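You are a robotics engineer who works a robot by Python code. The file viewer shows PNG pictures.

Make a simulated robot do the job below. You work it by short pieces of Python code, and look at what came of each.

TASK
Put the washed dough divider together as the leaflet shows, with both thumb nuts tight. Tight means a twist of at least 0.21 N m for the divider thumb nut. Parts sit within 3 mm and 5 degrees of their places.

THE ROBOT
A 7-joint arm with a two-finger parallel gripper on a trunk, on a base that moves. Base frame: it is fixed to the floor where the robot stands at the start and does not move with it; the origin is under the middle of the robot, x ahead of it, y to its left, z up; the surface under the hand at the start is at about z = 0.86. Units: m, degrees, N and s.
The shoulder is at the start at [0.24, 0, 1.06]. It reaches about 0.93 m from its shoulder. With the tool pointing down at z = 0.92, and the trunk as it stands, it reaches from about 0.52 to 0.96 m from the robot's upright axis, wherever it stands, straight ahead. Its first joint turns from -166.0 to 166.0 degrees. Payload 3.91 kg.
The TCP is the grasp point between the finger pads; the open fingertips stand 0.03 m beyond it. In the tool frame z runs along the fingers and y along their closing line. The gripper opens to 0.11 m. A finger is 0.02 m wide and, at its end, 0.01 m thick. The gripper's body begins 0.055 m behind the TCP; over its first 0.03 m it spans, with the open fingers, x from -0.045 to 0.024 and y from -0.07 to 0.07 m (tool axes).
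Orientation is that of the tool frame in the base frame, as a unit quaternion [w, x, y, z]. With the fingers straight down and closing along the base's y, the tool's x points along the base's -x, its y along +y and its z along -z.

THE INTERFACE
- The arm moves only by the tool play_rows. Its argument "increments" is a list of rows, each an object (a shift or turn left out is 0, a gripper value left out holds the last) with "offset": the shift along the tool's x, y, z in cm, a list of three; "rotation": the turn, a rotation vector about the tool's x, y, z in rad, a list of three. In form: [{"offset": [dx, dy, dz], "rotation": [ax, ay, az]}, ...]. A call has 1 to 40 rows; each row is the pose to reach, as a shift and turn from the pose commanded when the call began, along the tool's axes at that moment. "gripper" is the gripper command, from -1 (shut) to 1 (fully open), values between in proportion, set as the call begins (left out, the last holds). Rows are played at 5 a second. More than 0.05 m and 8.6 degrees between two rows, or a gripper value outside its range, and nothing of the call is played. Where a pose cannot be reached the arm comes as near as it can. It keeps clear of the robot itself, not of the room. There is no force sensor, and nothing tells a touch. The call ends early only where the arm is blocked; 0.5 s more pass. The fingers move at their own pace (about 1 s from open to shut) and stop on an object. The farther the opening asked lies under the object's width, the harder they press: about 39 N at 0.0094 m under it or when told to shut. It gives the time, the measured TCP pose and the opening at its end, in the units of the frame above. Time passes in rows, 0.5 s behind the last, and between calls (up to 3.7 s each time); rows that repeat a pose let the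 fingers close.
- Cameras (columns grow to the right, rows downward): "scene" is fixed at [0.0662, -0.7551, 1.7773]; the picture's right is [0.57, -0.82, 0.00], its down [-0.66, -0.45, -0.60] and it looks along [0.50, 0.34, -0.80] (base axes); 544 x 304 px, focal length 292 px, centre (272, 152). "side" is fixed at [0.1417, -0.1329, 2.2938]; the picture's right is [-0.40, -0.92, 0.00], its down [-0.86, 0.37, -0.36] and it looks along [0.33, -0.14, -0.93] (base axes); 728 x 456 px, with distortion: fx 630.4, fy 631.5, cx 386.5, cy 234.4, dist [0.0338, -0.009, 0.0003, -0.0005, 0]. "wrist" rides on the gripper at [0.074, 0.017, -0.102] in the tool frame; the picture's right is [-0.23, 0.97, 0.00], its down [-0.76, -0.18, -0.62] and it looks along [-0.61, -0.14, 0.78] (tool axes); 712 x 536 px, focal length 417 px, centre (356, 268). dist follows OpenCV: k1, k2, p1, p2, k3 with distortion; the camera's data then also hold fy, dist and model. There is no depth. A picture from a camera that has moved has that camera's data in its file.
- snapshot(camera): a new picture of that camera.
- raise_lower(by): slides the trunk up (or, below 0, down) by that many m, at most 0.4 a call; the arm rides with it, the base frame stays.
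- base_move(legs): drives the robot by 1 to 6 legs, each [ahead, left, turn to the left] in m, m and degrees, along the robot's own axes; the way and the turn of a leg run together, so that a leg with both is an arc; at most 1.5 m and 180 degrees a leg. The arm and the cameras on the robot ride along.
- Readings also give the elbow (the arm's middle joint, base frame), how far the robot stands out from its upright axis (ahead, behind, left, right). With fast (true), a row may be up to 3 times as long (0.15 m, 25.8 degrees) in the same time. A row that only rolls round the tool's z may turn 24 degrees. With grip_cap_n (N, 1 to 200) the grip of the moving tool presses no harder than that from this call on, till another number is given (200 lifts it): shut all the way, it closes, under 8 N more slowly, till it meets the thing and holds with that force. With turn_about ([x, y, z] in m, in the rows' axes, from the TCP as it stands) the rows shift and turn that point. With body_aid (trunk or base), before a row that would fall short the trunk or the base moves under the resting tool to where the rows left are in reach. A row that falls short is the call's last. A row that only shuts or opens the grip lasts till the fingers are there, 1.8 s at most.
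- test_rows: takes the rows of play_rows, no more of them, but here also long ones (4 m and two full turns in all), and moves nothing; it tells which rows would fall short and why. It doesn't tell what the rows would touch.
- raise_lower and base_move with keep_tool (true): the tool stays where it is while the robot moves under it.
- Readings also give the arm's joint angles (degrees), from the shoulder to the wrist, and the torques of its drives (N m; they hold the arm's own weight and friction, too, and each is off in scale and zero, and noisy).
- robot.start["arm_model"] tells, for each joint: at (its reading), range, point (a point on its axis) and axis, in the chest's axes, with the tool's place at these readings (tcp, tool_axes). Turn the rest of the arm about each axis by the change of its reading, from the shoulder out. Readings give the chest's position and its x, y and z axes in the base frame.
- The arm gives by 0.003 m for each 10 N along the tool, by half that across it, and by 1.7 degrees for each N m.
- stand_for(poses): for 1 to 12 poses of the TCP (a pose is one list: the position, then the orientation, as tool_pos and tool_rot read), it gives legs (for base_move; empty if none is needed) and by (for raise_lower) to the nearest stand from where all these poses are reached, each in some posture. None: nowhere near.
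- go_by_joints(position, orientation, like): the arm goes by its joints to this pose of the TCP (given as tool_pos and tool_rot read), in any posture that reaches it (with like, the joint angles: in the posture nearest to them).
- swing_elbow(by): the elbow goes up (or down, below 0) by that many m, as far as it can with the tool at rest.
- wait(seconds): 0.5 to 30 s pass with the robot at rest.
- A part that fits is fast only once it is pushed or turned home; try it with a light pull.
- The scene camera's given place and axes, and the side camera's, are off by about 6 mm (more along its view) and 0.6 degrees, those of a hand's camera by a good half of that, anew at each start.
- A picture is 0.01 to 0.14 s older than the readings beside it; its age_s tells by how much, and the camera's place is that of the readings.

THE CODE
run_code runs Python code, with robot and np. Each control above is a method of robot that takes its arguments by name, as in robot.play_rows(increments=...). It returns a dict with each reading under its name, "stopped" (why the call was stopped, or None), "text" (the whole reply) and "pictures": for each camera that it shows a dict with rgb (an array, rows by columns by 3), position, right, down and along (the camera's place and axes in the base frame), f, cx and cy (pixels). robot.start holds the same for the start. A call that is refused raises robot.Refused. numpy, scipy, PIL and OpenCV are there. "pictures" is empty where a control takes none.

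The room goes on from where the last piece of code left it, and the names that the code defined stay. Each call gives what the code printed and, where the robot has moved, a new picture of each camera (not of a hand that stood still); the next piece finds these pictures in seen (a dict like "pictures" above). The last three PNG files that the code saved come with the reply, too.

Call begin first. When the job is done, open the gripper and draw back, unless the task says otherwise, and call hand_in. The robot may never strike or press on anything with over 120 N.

Request:
begin()

```text
The code runs in /workdir/runs/start0.
time_s: 0.0
tool_pos: [0.4968, -0.4452, 1.087]
tool_rot: [0.0, -0.001, 1.0, -0.001]
width: 0.1101
joint angles: [11.9, 110.7, 75.9, 88.9, 68.9, 103.5, 74.1]
joint torques: [0.15, 15.82, -8.01, -2.42, 0.01, 0.0, 0.12]
elbow: [0.5605, -0.1029, 1.1945]
trunk travel left (down, up): [-0.575, 0.107]
robot x, y, heading: [-0.0015, 0.0018, 0.1]
stands out: [0.628, 0.34, 0.34, 0.515]
chest position: [0.1412, 0.0002, 1.0589]
chest axes: [[1.0, 0.0, 0.0], [0.0, 1.0, 0.0], [0.0, 0.0, 1.0]]
at 0 s; pictures: scene, wrist, side
```

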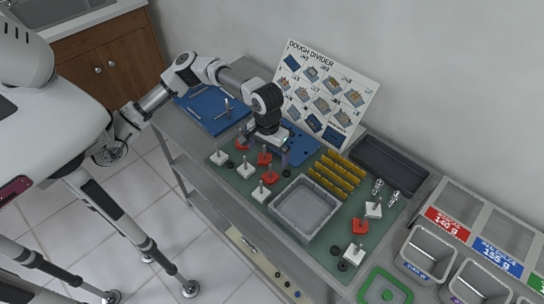

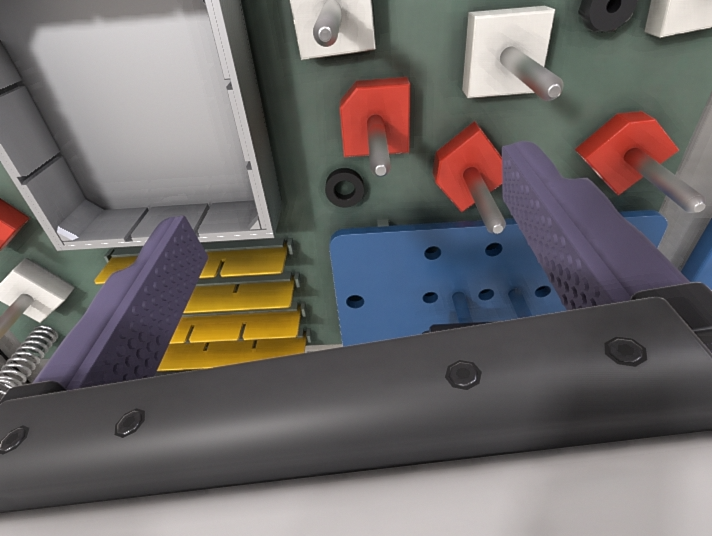

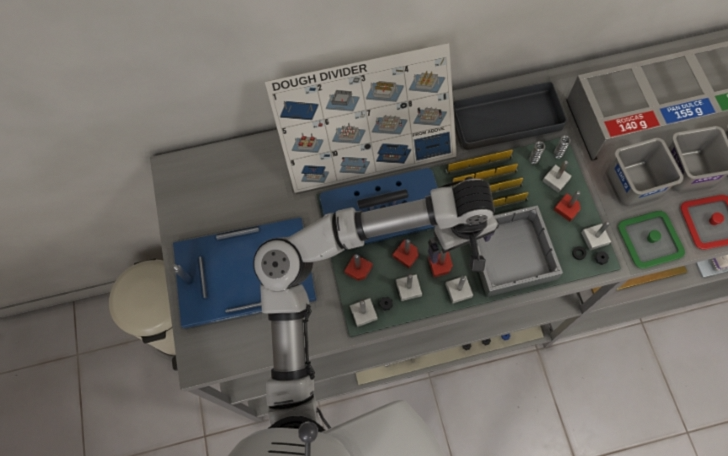

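```python
import numpy as np, cv2
from PIL import Image
print({k:v for k,v in robot.start.items() if k not in('pictures','text')})
for k,p in robot.start['pictures'].items():
    print(k,{a:b for a,b in p.items() if a!='rgb'})
P=robot.start['pictures']
im=Image.fromarray(P['side']['rgb']).crop((250,30,470,200)).resize((1320,1020),Image.LANCZOS); im.save('a.png')
im=Image.fromarray(P['side']['rgb']).crop((150,120,650,350)).resize((1500,690),Image.LANCZOS); im.save('b.png')
im=Image.fromarray(P['scene']['rgb']).crop((150,30,450,290)).resize((1200,1040),Image.LANCZOS); im.save('c.png')
```

```text
{'stopped': None, 'time_s': 0.0, 'tool_pos': [0.4968, -0.4452, 1.087], 'tool_rot': [0.0, -0.001, 1.0, -0.001], 'width': 0.1101, 'joint angles': [11.9, 110.7, 75.9, 88.9, 68.9, 103.5, 74.1], 'joint torques': [0.15, 15.82, -8.01, -2.42, 0.01, 0.0, 0.12], 'elbow': [0.5605, -0.1029, 1.1945], 'trunk travel left (down, up)': [-0.575, 0.107], 'robot x, y, heading': [-0.0015, 0.0018, 0.1], 'stands out': [0.628, 0.34, 0.34, 0.515], 'chest position': [0.1412, 0.0002, 1.0589], 'chest axes': [[1.0, 0.0, 0.0], [0.0, 1.0, 0.0], [0.0, 0.0, 1.0]], 'arm_model': {'at': [11.87, 110.7, 75.94, 88.93, 68.93, 103.51, 74.12], 'range': [[-164.0, 164.0], [-66.0, 124.0], [-147.0, 147.0], [2.0, 147.0], [-164.0, 164.0], [-115.0, 115.0], [-172.0, 172.0]], 'point': [[0.1, 0.0, 0.1], [0.1, 0.0, 0.0], [0.1989, -0.0208, 0.0382], [0.4196, -0.1022, 0.1352], [0.4213, -0.2161, 0.1745], [0.3561, -0.445, 0.2317], [0.3561, -0.445, 0.1617]], 'axis': [[0.0, 0.0, -1.0], [-0.2058, -0.9786, 0.0], [0.9155, -0.1925, 0.3534], [0.2855, -0.3083, -0.9074], [-0.2665, -0.9351, 0.2338], [0.9617, -0.2742, -0.0005], [-0.0005, -0.0001, -1.0]], 'slides': [False, False, False, False, False, False, False], 'tcp': [0.356, -0.445, 0.0267], 'tool_axes':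 [[-1.0, 0.0005, 0.0005], [0.0005, 1.0, -0.0001], [-0.0005, -0.0001, -1.0]]}}
scene {'position': array([ 0.0662, -0.7551,  1.7773]), 'right': array([ 0.5667, -0.8239,  0.    ]), 'down': array([-0.6567, -0.4518, -0.6039]), 'along': array([ 0.4975,  0.3422, -0.7971]), 'f': 291.5, 'cx': 272.0, 'cy': 152.0, 'age_s': 0.032}
wrist {'position': array([ 0.4211, -0.4268,  1.1892]), 'right': array([ 0.2288,  0.9734, -0.0013]), 'down': array([ 0.7619, -0.1784,  0.6226]), 'along': array([ 0.6058, -0.1435, -0.7826]), 'f': 416.8, 'cx': 356.0, 'cy': 268.0, 'age_s': 0.024}
side {'position': array([ 0.1417, -0.1329,  2.2938]), 'right': array([-0.3971, -0.9178,  0.    ]), 'down': array([-0.8556,  0.3702, -0.3617]), 'along': array([ 0.332 , -0.1436, -0.9323]), 'f': 630.4, 'cx': 386.5, 'cy': 234.4, 'fy': 631.5, 'dist': array([ 0.0338, -0.009 ,  0.0003, -0.0005,  0.    ]), 'model': 'radial', 'age_s': 0.032}
at 0 s; pictures: a.png, b.png, c.png
```

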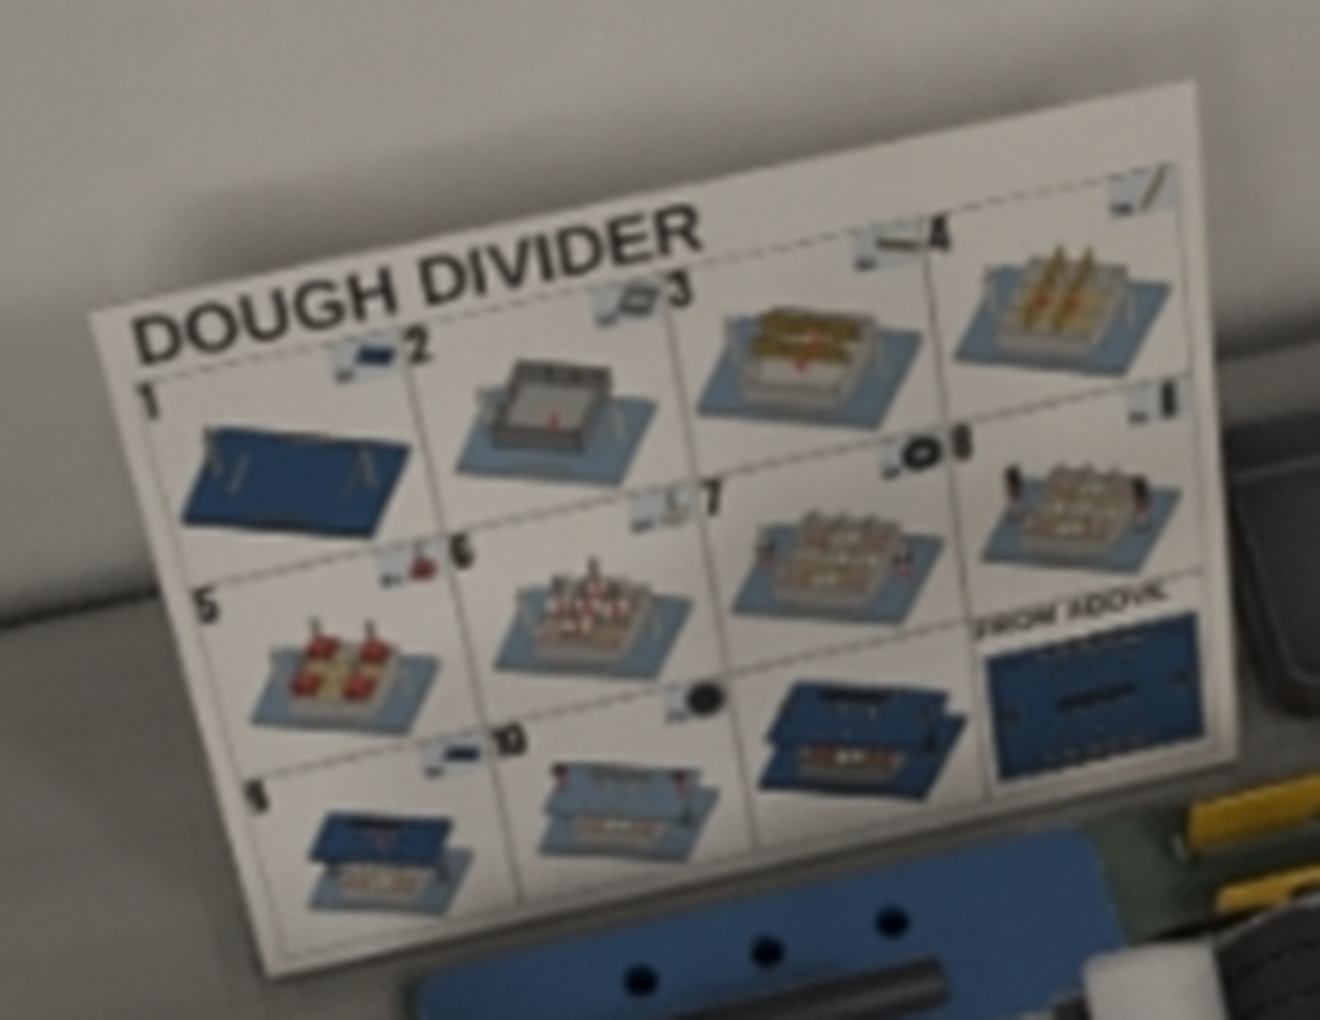

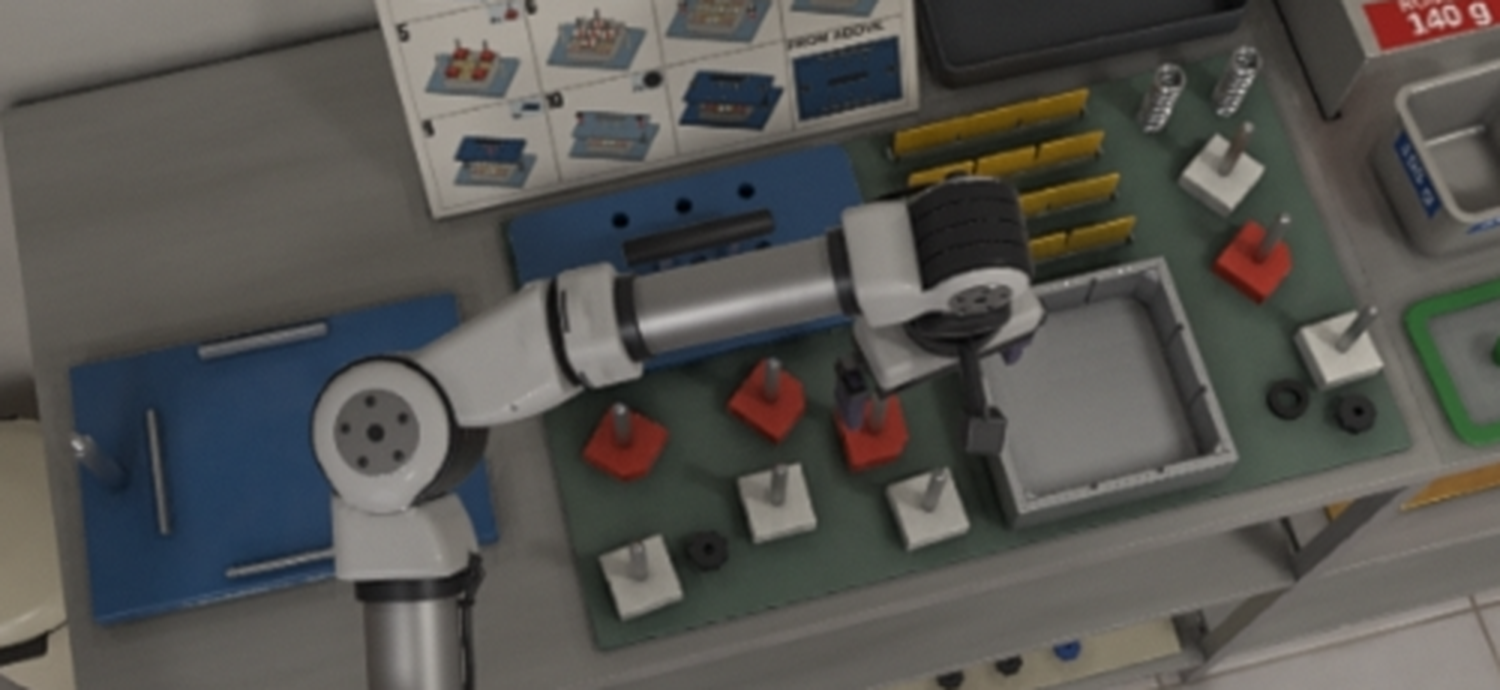

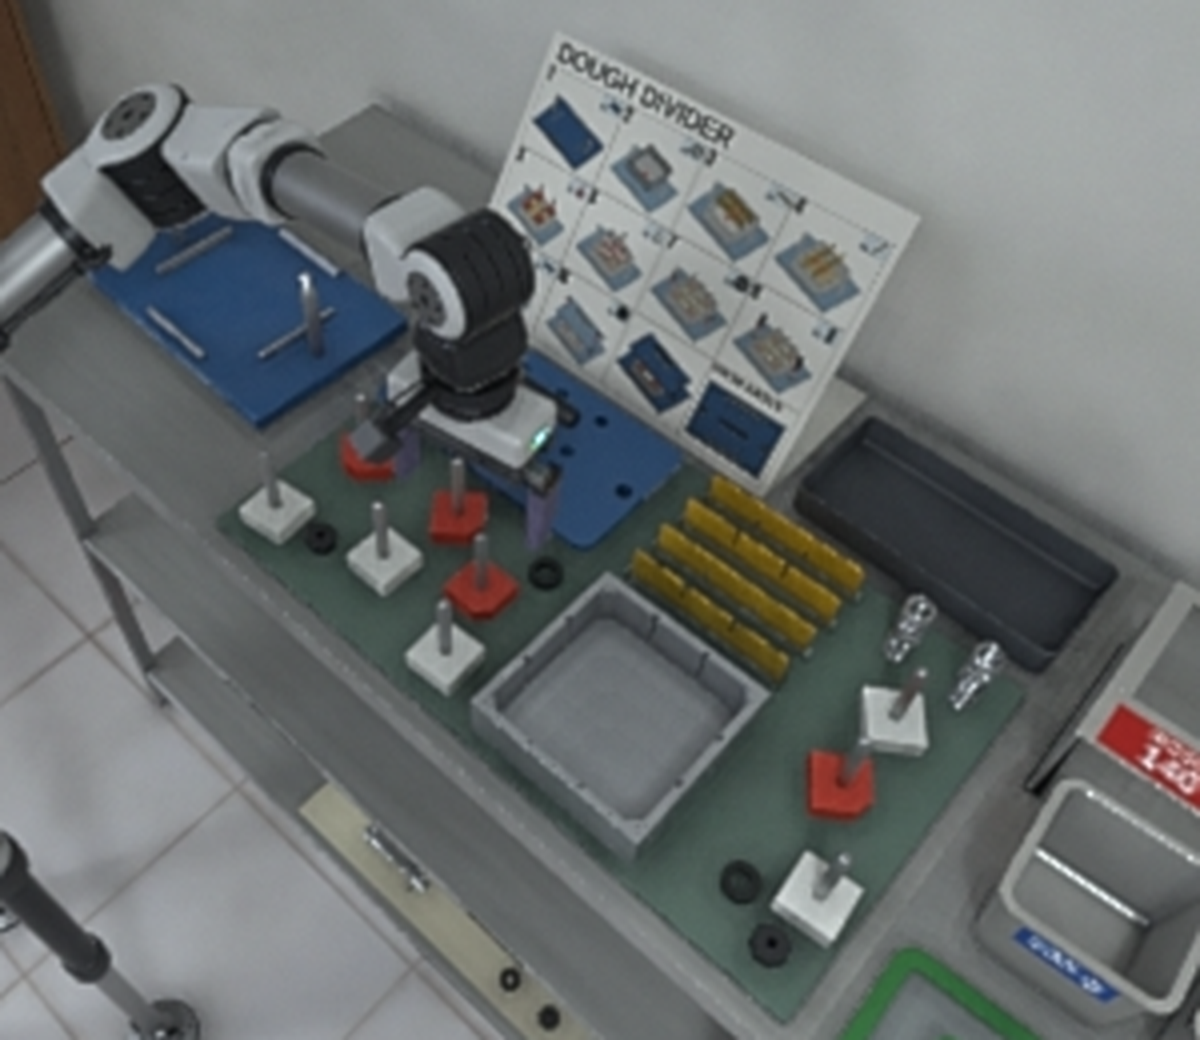

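```python
from scipy.spatial.transform import Rotation as Rot
import time, pickle, os
def q2R(q): return Rot.from_quat([q[1],q[2],q[3],q[0]]).as_matrix()
def R2q(R):
    q=Rot.from_matrix(R).as_quat(); return [float(q[3]),float(q[0]),float(q[1]),float(q[2])]
def ray(p,u,v):
    x=(u-p['cx'])/p['f']; y=(v-p['cy'])/p.get('fy',p['f'])
    if 'dist' in p:
        K=np.array([[p['f'],0,p['cx']],[0,p['fy'],p['cy']],[0,0,1]])
        x,y=cv2.undistortPoints(np.array([[[u,v]]],float),K,np.array(p['dist'])).ravel()
    d=x*np.array(p['right'])+y*np.array(p['down'])+np.array(p['along'])
    return np.array(p['position']),d/np.linalg.norm(d)
def onz(p,u,v,z):
    o,d=ray(p,u,v); return o+d*(z-o[2])/d[2]
def proj(p,X):
    X=np.atleast_2d(np.array(X,float))-np.array(p['position'])
    z=X@np.array(p['along']); x=X@np.array(p['right'])/z; y=X@np.array(p['down'])/z
    if 'dist' in p:
        k1,k2,p1,p2,k3=p['dist']; r2=x*x+y*y; s=1+k1*r2+k2*r2*r2+k3*r2**3
        x,y=x*s+2*p1*x*y+p2*(r2+2*x*x), y*s+p1*(r2+2*y*y)+2*p2*x*y
    return np.stack([x*p['f']+p['cx'],y*p.get('fy',p['f'])+p['cy']],-1)
def tri(obs):
    A=np.zeros((3,3));b=np.zeros(3)
    for p,u,v in obs:
        o,d=ray(p,u,v); M=np.eye(3)-np.outer(d,d); A+=M; b+=M@o
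    X=np.linalg.solve(A,b)
    return X,[np.round(proj(p,X)[0]-[u,v],1).tolist() for p,u,v in obs]
np.set_printoptions(precision=4,suppress=True,linewidth=150)
S,C,W=P['side'],P['scene'],P['wrist']
print('leaflet TL',tri([(S,265,82),(C,289.5,38.5)]))
print('leaflet TR',tri([(S,449,43),(C,380,84)]))
print('leaflet BR',tri([(S,456,156),(C,341,152)]))
print('leaflet BL',onz(S,295,193,0.86))
for n,uv in dict(baseFL=(182,328),baseBL=(173,243),baseBR=(302,218),baseFR=(315,301),matFL=(349,336),matFR=(620,268),matBR=(570,133),tblBL=(150,156),tblFL=(180,388),pan=(518,250),lid=(380,200)).items(): print(n,onz(S,*uv,0.86))
```

```text
leaflet TL (array([ 0.989 , -0.2091,  1.1222]), [[-0.3, 1.7], [0.7, -0.6]])
leaflet TR (array([ 0.9144, -0.6174,  1.1346]), [[-0.6, 1.8], [1.1, -0.7]])
leaflet BR (array([ 0.7644, -0.5918,  0.8948]), [[0.0, -0.4], [-0.2, 0.2]])
leaflet BL [ 0.8449 -0.1878  0.86  ]
baseFL [0.6276 0.1687 0.86  ]
baseBL [0.8368 0.1286 0.86  ]
baseBR [ 0.7746 -0.18    0.86  ]
baseFR [ 0.5655 -0.1338  0.86  ]
matFL [ 0.4574 -0.1757  0.86  ]
matFR [ 0.353 -0.83   0.86 ]
matBR [ 0.7217 -0.9023  0.86  ]
tblBL [1.0881 0.1144 0.86  ]
tblFL [0.4994 0.2112 0.86  ]
pan [ 0.4893 -0.6291  0.86  ]
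lid [ 0.743  -0.3753  0.86  ]
at 0 s; pictures: none, as the robot has not moved
```

```python
class St: pass
st=St(); st.r=robot.start
st.p=np.array(robot.start['tool_pos']); st.R=q2R(robot.start['tool_rot'])
st.log=[]
def meas(): return np.array(st.r['tool_pos']),q2R(st.r['tool_rot'])
def Rz(d): return Rot.from_euler('z',d,degrees=True).as_matrix()
def Rx(d): return Rot.from_euler('x',d,degrees=True).as_matrix()
def Ry(d): return Rot.from_euler('y',d,degrees=True).as_matrix()
R0=np.diag([-1.,1,-1])
def Rdown(yaw,pitch=0): return Rz(yaw)@Ry(-pitch)@R0   # pitch>0: fingers point ahead (along yaw dir)
def rows_for(poses):
    return [{'offset':(st.R.T@(p-st.p)*100).tolist(),'rotation':Rot.from_matrix(st.R.T@R).as_rotvec().tolist()} for p,R in poses]
def interp(p0,R0_,p1,R1,step=0.03,astep=7):
    rv=Rot.from_matrix(R0_.T@R1).as_rotvec()
    n=max(1,int(np.ceil(np.linalg.norm(p1-p0)/step-1e-6)),int(np.ceil(np.degrees(np.linalg.norm(rv))/astep-1e-6)))
    return [(p0+(p1-p0)*i/n,R0_@Rot.from_rotvec(rv*i/n).as_matrix()) for i in range(1,n+1)]
def show(r=None):
    r=r or st.r
    p,R=meas()
    print('t',r['time_s'],'pos',p,'err(mm)',np.round((p-st.p)*1000,1),'rerr',np.round(np.degrees(Rot.from_matrix(R@st.R.T).as_rotvec()),2),'w',r['width'],'J',r['joint angles'],'stop',r['stopped'])
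def play(poses,grip=None,quiet=False,**kw):
    for i in range(0,len(poses),40):
        ch=poses[i:i+40]
        a=dict(increments=rows_for(ch),**kw)
        if grip is not None: a['gripper']=float(grip)
        r=robot.play_rows(**a); st.r=r
        st.p,st.R=ch[-1][0].copy(),ch[-1][1].copy()
        if r['stopped']:
            print('STOPPED',r['text']); st.p,st.R=meas(); raise RuntimeError('stopped')
    if not quiet: show()
    return r
def move(p=None,R=None,step=0.03,astep=7,grip=None,hold=0,**kw):
    p=st.p if p is None else np.array(p,float); R=st.R if R is None else R
    ps=interp(st.p,st.R,p,R,step,astep); ps+= [ps[-1]]*hold
    return play(ps,grip,**kw)
def test(p,R):
    r=robot.test_rows(increments=rows_for(interp(st.p,st.R,np.array(p,float),R,0.05,8)[:40])); return r['text']
def g_of(w): return 2*w/0.11-1
CAMP=np.array([0.074,0.017,-0.102])
Wt={k:st.R.T@np.array(W[k]) for k in('right','down','along')}; print(Wt, st.R.T@(W['position']-st.p))
def lookpose(target,dist,R,uv=(356,150)):
    d=(uv[0]-356)/416.8*Wt['right']+(uv[1]-268)/416.8*Wt['down']+Wt['along']; d/=np.linalg.norm(d)
    cam=np.array(target)-dist*(R@d)
    return cam-R@CAMP
R=Rdown(-5,30); p=lookpose([0.88,-0.41,1.0],0.42,R); print(p, p+R@CAMP); print(test(p,R))
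```

```text
{'right': array([-0.2307,  0.9729, -0.0006]), 'down': array([-0.7615, -0.1812, -0.6222]), 'along': array([-0.6055, -0.1431,  0.7829])} [ 0.0757  0.0183 -0.1022]
[ 0.6674 -0.3712  1.2055] [ 0.5543 -0.3442  1.2568]
every row is in reach
at 0 s; pictures: scene, wrist, side
```

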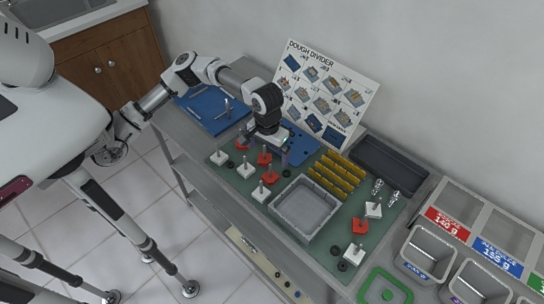

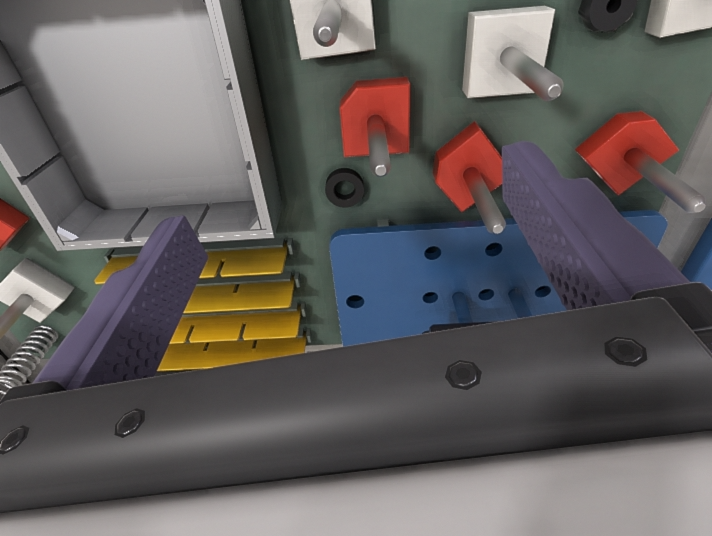

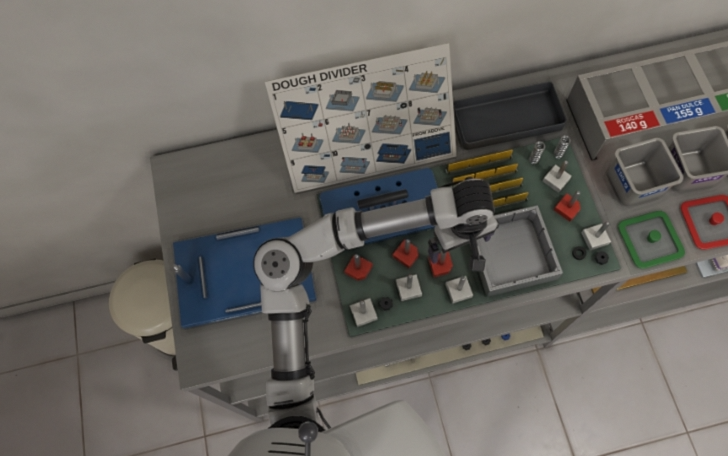

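```python
move(p,R)
shots={}
def snap(name=None,cam='wrist'):
    r=robot.snapshot(camera=cam); pic=r['pictures'][cam]
    pic=dict(pic); pic['tp']=np.array(r.get('tool_pos',st.r['tool_pos'])); pic['tR']=q2R(r.get('tool_rot',st.r['tool_rot'])); pic['width']=r.get('width',st.r['width']); pic['cp']=st.p.copy(); pic['cR']=st.R.copy()
    if name: shots[name]=pic
    return pic
def save(pic,fn='a.png',box=None,sc=2,flip=False):
    im=Image.fromarray(pic['rgb'] if isinstance(pic,dict) else pic)
    if box: im=im.crop(box)
    im=im.resize((int(im.width*sc),int(im.height*sc)),Image.BICUBIC)
    if flip: im=im.rotate(180)
    im.save(fn)
r=robot.snapshot(camera='wrist'); print(r['text'], r.keys())
a=snap('leaf0'); save(a,'a.png',(0,0,712,380),2,True)
```

```text
t 2.1 pos [ 0.6653 -0.3712  1.2032] err(mm) [-2.1  0.  -2.3] rerr [-0.04  0.32 -0.12] w 0.1101 J [-1.3, 119.4, 71.3, 84.0, 91.9, 105.4, 102.0] stop None
taken dict_keys(['stopped', 'text', 'taken', 'pictures'])
at 2 s; pictures: scene, wrist, side, a.png
```

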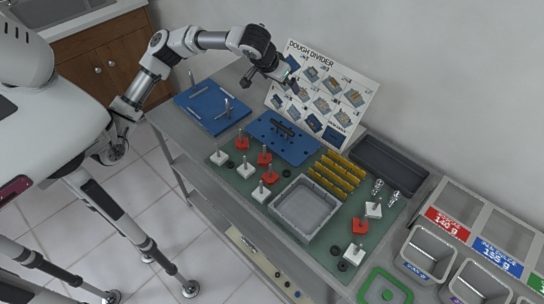

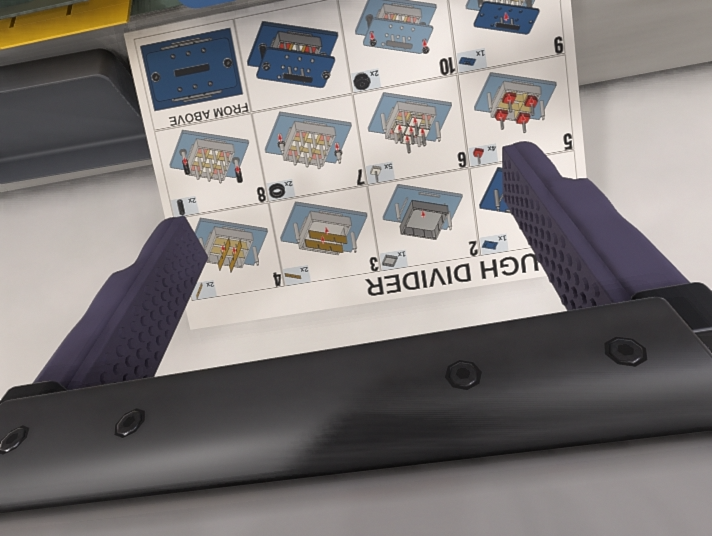

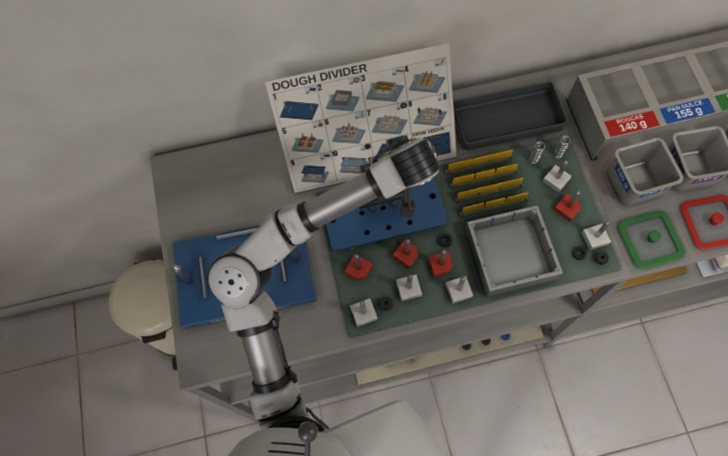

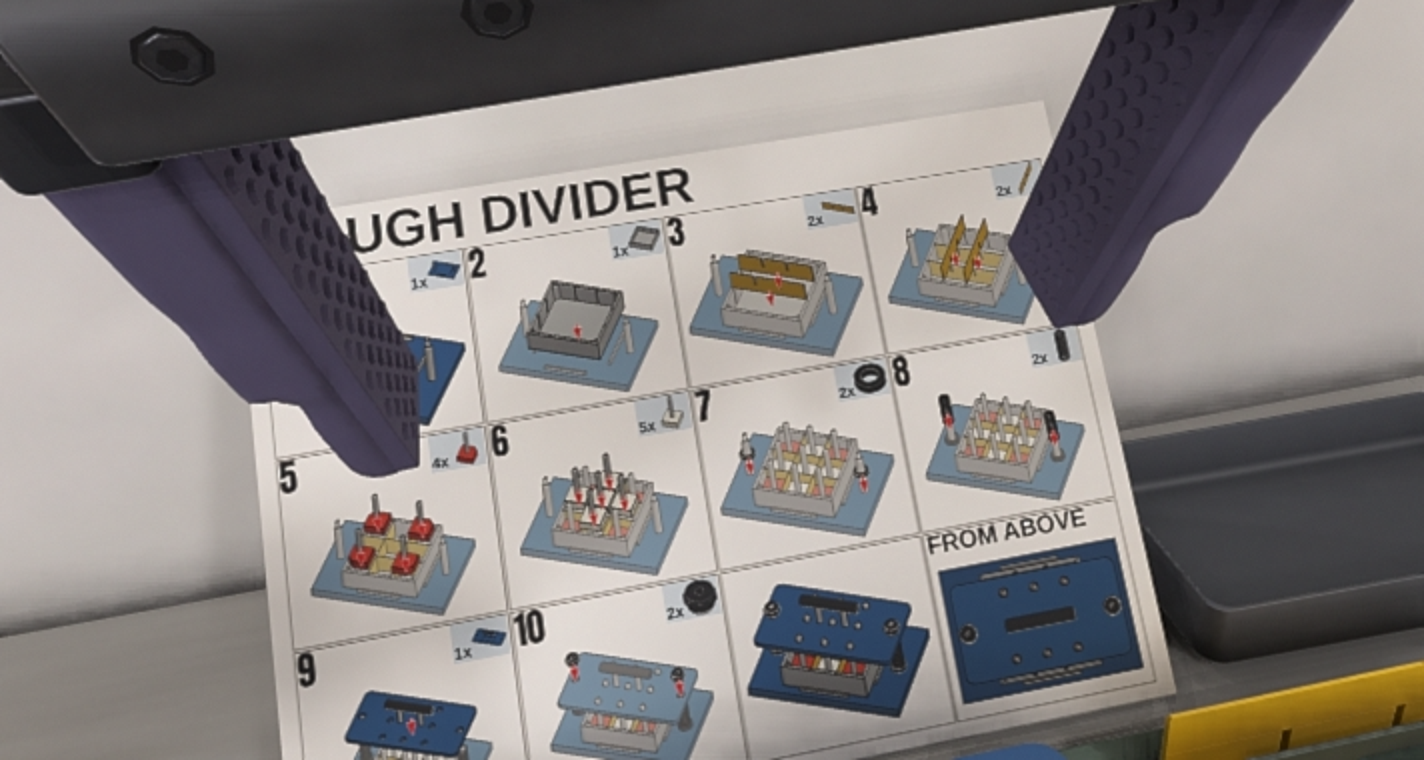

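```python
a=shots['leaf0']
TR,e=tri([(S,449,43),(C,380,84),(a,712-1044/2,380-101/2)]); print(TR,e)
BR,e=tri([(S,456,156),(C,341,152),(a,712-1176/2,380-694/2)]); print(BR,e)
TL=np.array([0.989,-0.209,1.125]); 
def leafpt(u,v): return TR+(TL-TR)*(1-u)+(BR-TR)*v
def goodlook(name,target,dist,R,uv=(356,140),hold=2):
    p=lookpose(target,dist,R,uv); move(p,R,hold=hold); return snap(name)
R=Rdown(0,32)
for i,(u,v) in enumerate([(0.37,0.28),(0.62,0.28),(0.85,0.28)]):
    print(lookpose(leafpt(u,v),0.23,R,(356,140)))
    a=goodlook('leafA%d'%i,leafpt(u,v),0.23,R); save(a,'abc'[i]+'.png',(100,0,612,330),2.5,True)
```

```text
[ 0.9157 -0.618   1.1319] [[-0.7, 2.0], [1.2, -0.1], [1.1, 1.5]]
[ 0.7674 -0.5912  0.8866] [[-1.0, 0.3], [-0.4, 0.9], [-0.3, 5.1]]
[ 0.8544 -0.3506  1.1499]
t 4.1 pos [ 0.8574 -0.3499  1.1471] err(mm) [ 3.   0.7 -2.8] rerr [ 0.2   0.06 -0.3 ] w 0.1101 J [4.3, 112.8, 83.7, 55.7, 102.3, 92.0, 121.7] stop None
[ 0.8361 -0.4528  1.1516]
t 5.7 pos [ 0.8373 -0.454   1.152 ] err(mm) [ 1.2 -1.2  0.4] rerr [ 0.32 -0.05 -0.27] w 0.1101 J [28.5, 112.3, 89.9, 26.9, 106.0, 91.1, 128.2] stop None
[ 0.8192 -0.5469  1.1532]
t 6.6 pos [ 0.8325 -0.4675  1.1525] err(mm) [13.3 79.4 -0.7] rerr [ 0.32 -0.05 -0.27] w 0.1101 J [36.1, 111.9, 91.5, 14.6, 107.4, 89.7, 133.1] stop None
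at 7 s; pictures: scene, wrist, side, a.png, b.png, c.png
```

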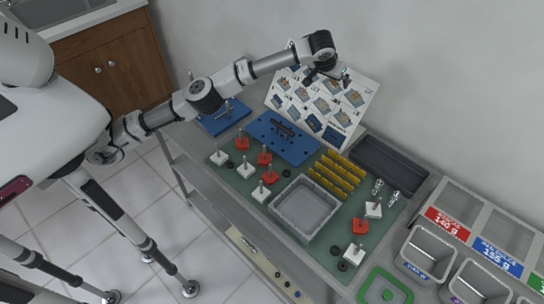

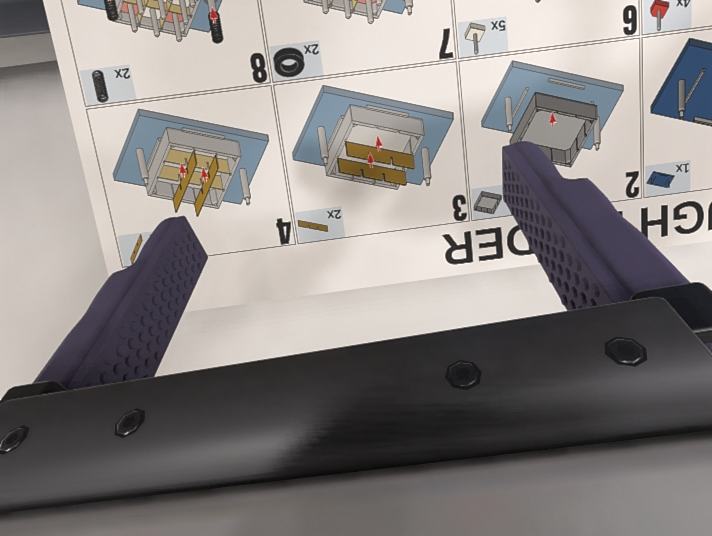

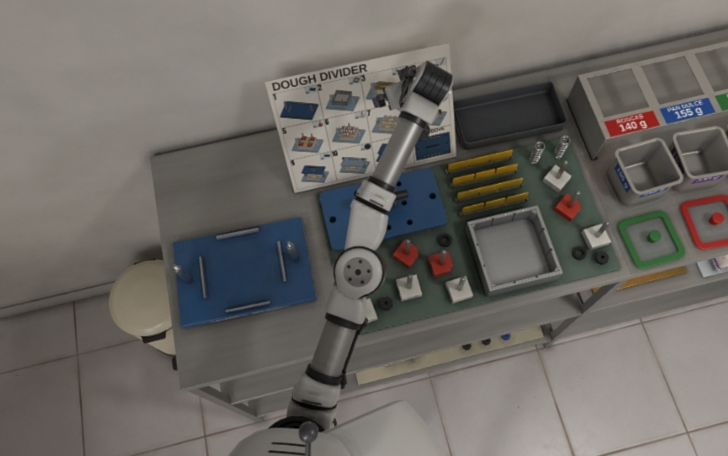

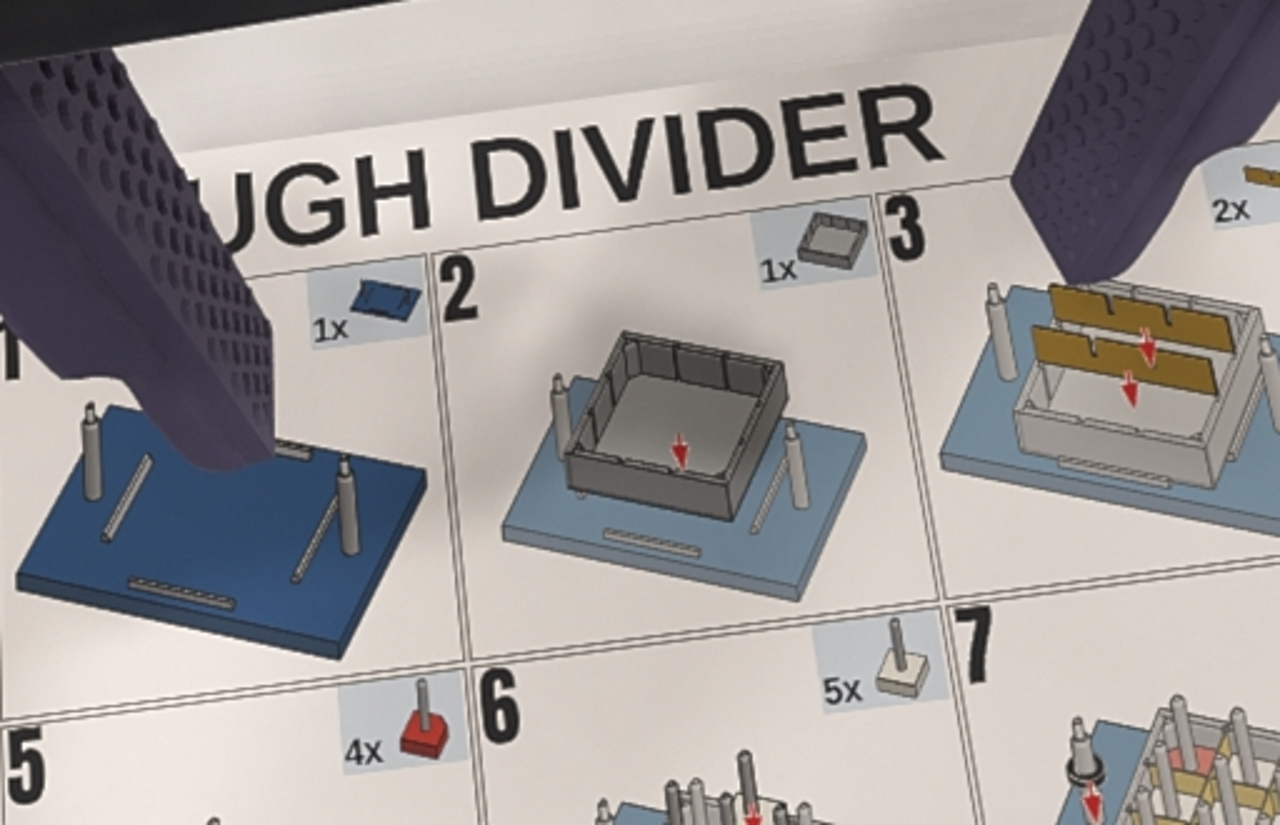

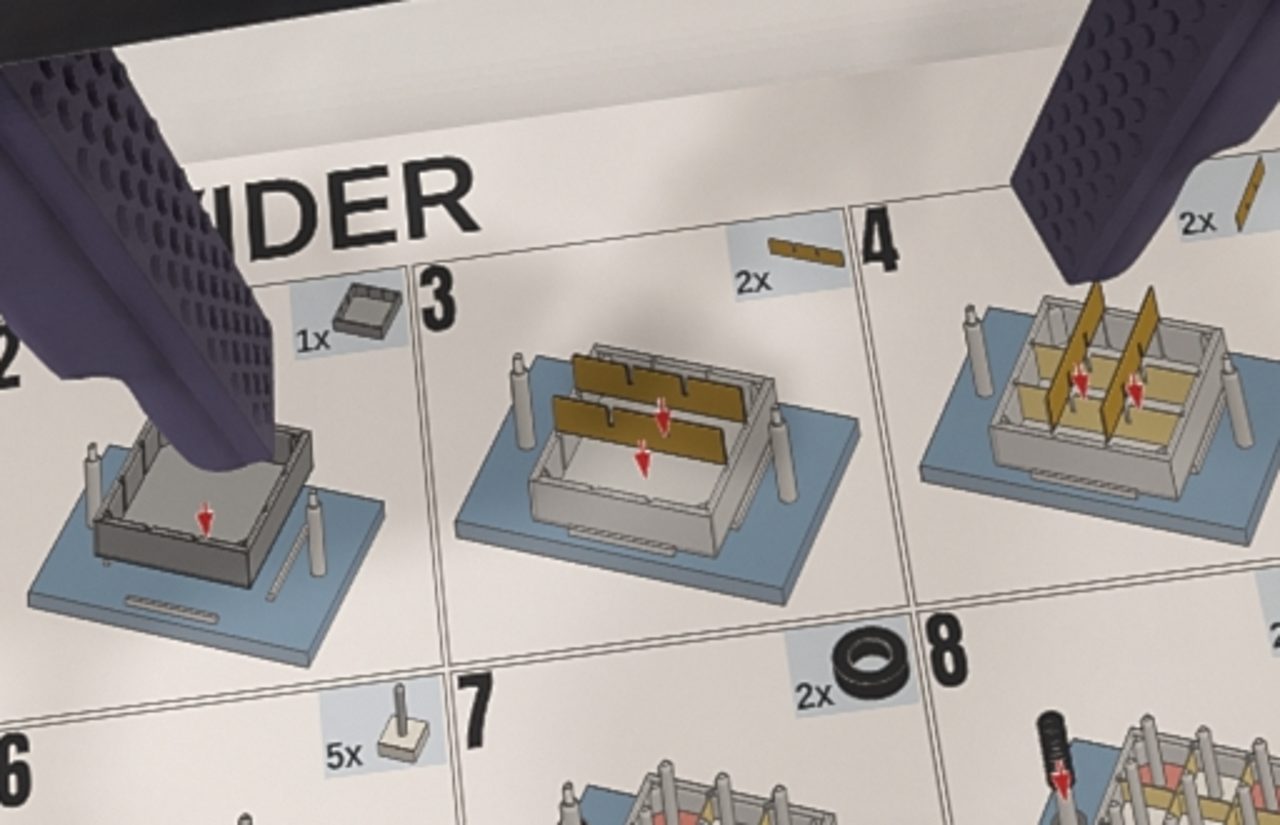

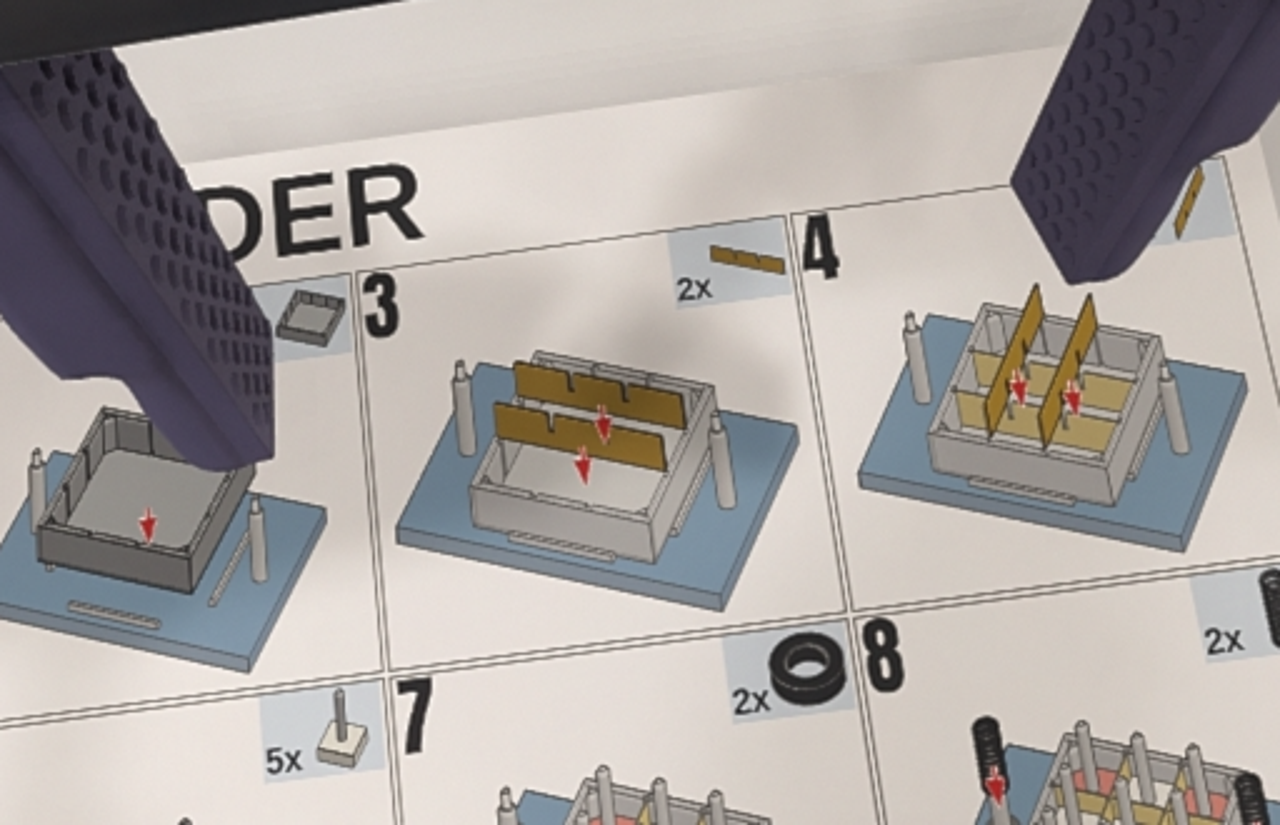

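```python
print(st.r['text']); print(st.r.keys())
st.p,st.R=meas()
def play(poses,grip=None,quiet=False,tol=0.012,**kw):
    for i in range(0,len(poses),40):
        ch=poses[i:i+40]
        a=dict(increments=rows_for(ch),**kw)
        if grip is not None: a['gripper']=float(grip)
        r=robot.play_rows(**a); st.r=r
        st.p,st.R=ch[-1][0].copy(),ch[-1][1].copy()
        if r['stopped'] or 'short' in r['text'] or np.linalg.norm(meas()[0]-st.p)>tol:
            print('STOPPED',r['text']); st.p,st.R=meas(); raise RuntimeError('stopped')
    if not quiet: show()
    return r
R=Rdown(0,25)
for i,(u,v) in enumerate([(0.75,0.55),(0.25,0.55),(0.25,0.83)]):
    pp=lookpose(leafpt(u,v),0.25,R,(356,130)); print(pp,test(pp,R))
```

```text
time_s: 6.6
tool_pos: [0.8325, -0.4675, 1.1525]
tool_rot: [0.276, 0.003, 0.961, 0.002]
width: 0.1101
joint angles: [36.1, 111.9, 91.5, 14.6, 107.4, 89.7, 133.1]
joint torques: [0.25, 22.8, -1.76, -0.64, 0.44, -0.36, 0.07]
elbow: [0.4885, -0.2281, 1.1915]
out of reach, approached as far as the arm can: row 1 (row 1: the arm is stretched; short by 0.012 m and 0.0 degrees)
joints allow a turn about the tool's z of: [40.0, -310.0]
trunk travel left (down, up): [-0.575, 0.107]
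robot x, y, heading: [-0.0015, 0.0018, 0.1]
stands out: [0.857, 0.34, 0.34, 0.537]
chest position: [0.1411, -0.0, 1.0593]
chest axes: [[1.0, 0.0, 0.0002], [0.0, 1.0, 0.0003], [-0.0002, -0.0003, 1.0]]
dict_keys(['stopped', 'text', 'time_s', 'tool_pos', 'tool_rot', 'width', 'joint angles', 'joint torques', 'elbow', 'out of reach, approached as far as the arm can', "joints allow a turn about the tool's z of", 'trunk travel left (down, up)', 'robot x, y, heading', 'stands out', 'chest position', 'chest axes', 'pictures'])
[ 0.7874 -0.4983  1.1113] every row is in reach
[ 0.8241 -0.2938  1.1079] every row is in reach
[ 0.7825 -0.2862  1.0392] every row is in reach
at 7 s; pictures: scene, wrist, side
```

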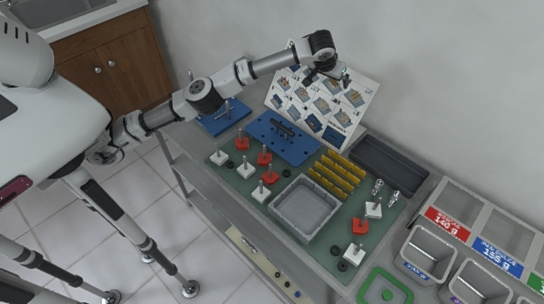

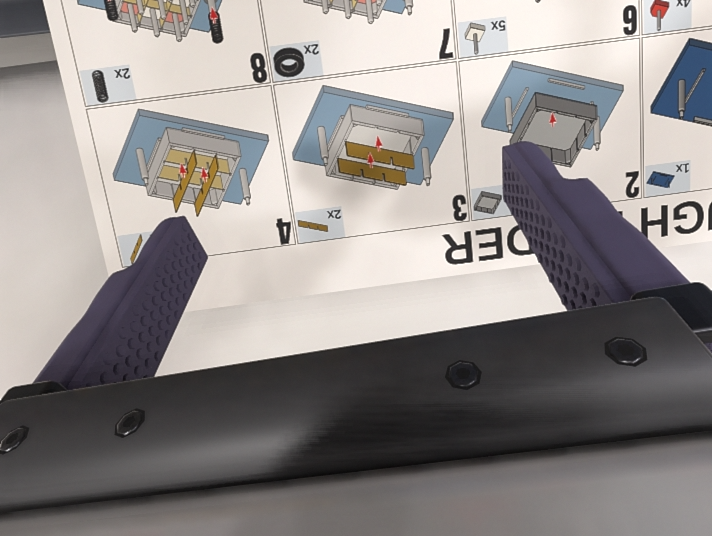

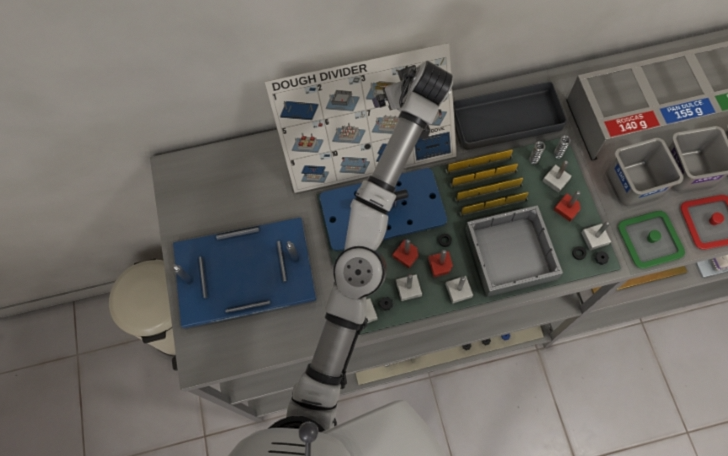

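```python
move([0.79,-0.45,1.15],R)
for i,(u,v) in enumerate([(0.75,0.58),(0.25,0.55),(0.25,0.83)]):
    a=goodlook('leafB%d'%i,leafpt(u,v),0.24,R,(356,110)); save(a,'abc'[i]+'.png',(100,0,612,330),2.8,True)
```

```text
t 7.3 pos [ 0.7916 -0.4488  1.1483] err(mm) [ 1.6  1.2 -1.7] rerr [-0.02 -0.41  0.11] w 0.1101 J [22.1, 113.1, 85.9, 40.5, 100.7, 98.0, 120.0] stop None
t 9.0 pos [ 0.7965 -0.5009  1.104 ] err(mm) [-0.6 -0.4  0.1] rerr [-0.22  0.04 -0.05] w 0.1101 J [39.4, 108.3, 87.4, 14.1, 107.8, 92.8, 129.4] stop None
t 10.9 pos [ 0.8365 -0.2959  1.1051] err(mm) [-1.7  0.9 -2.7] rerr [-0.2  -0.07 -0.16] w 0.1101 J [-6.7, 108.3, 78.6, 69.2, 99.2, 95.4, 118.1] stop None
t 12.0 pos [ 0.7973 -0.2852  1.0385] err(mm) [ 0.6  4.1 -0.6] rerr [-0.22 -0.07 -0.05] w 0.1101 J [-13.7, 103.8, 80.5, 86.5, 100.8, 92.8, 107.5] stop None
at 12 s; pictures: scene, wrist, side, a.png, b.png, c.png
```

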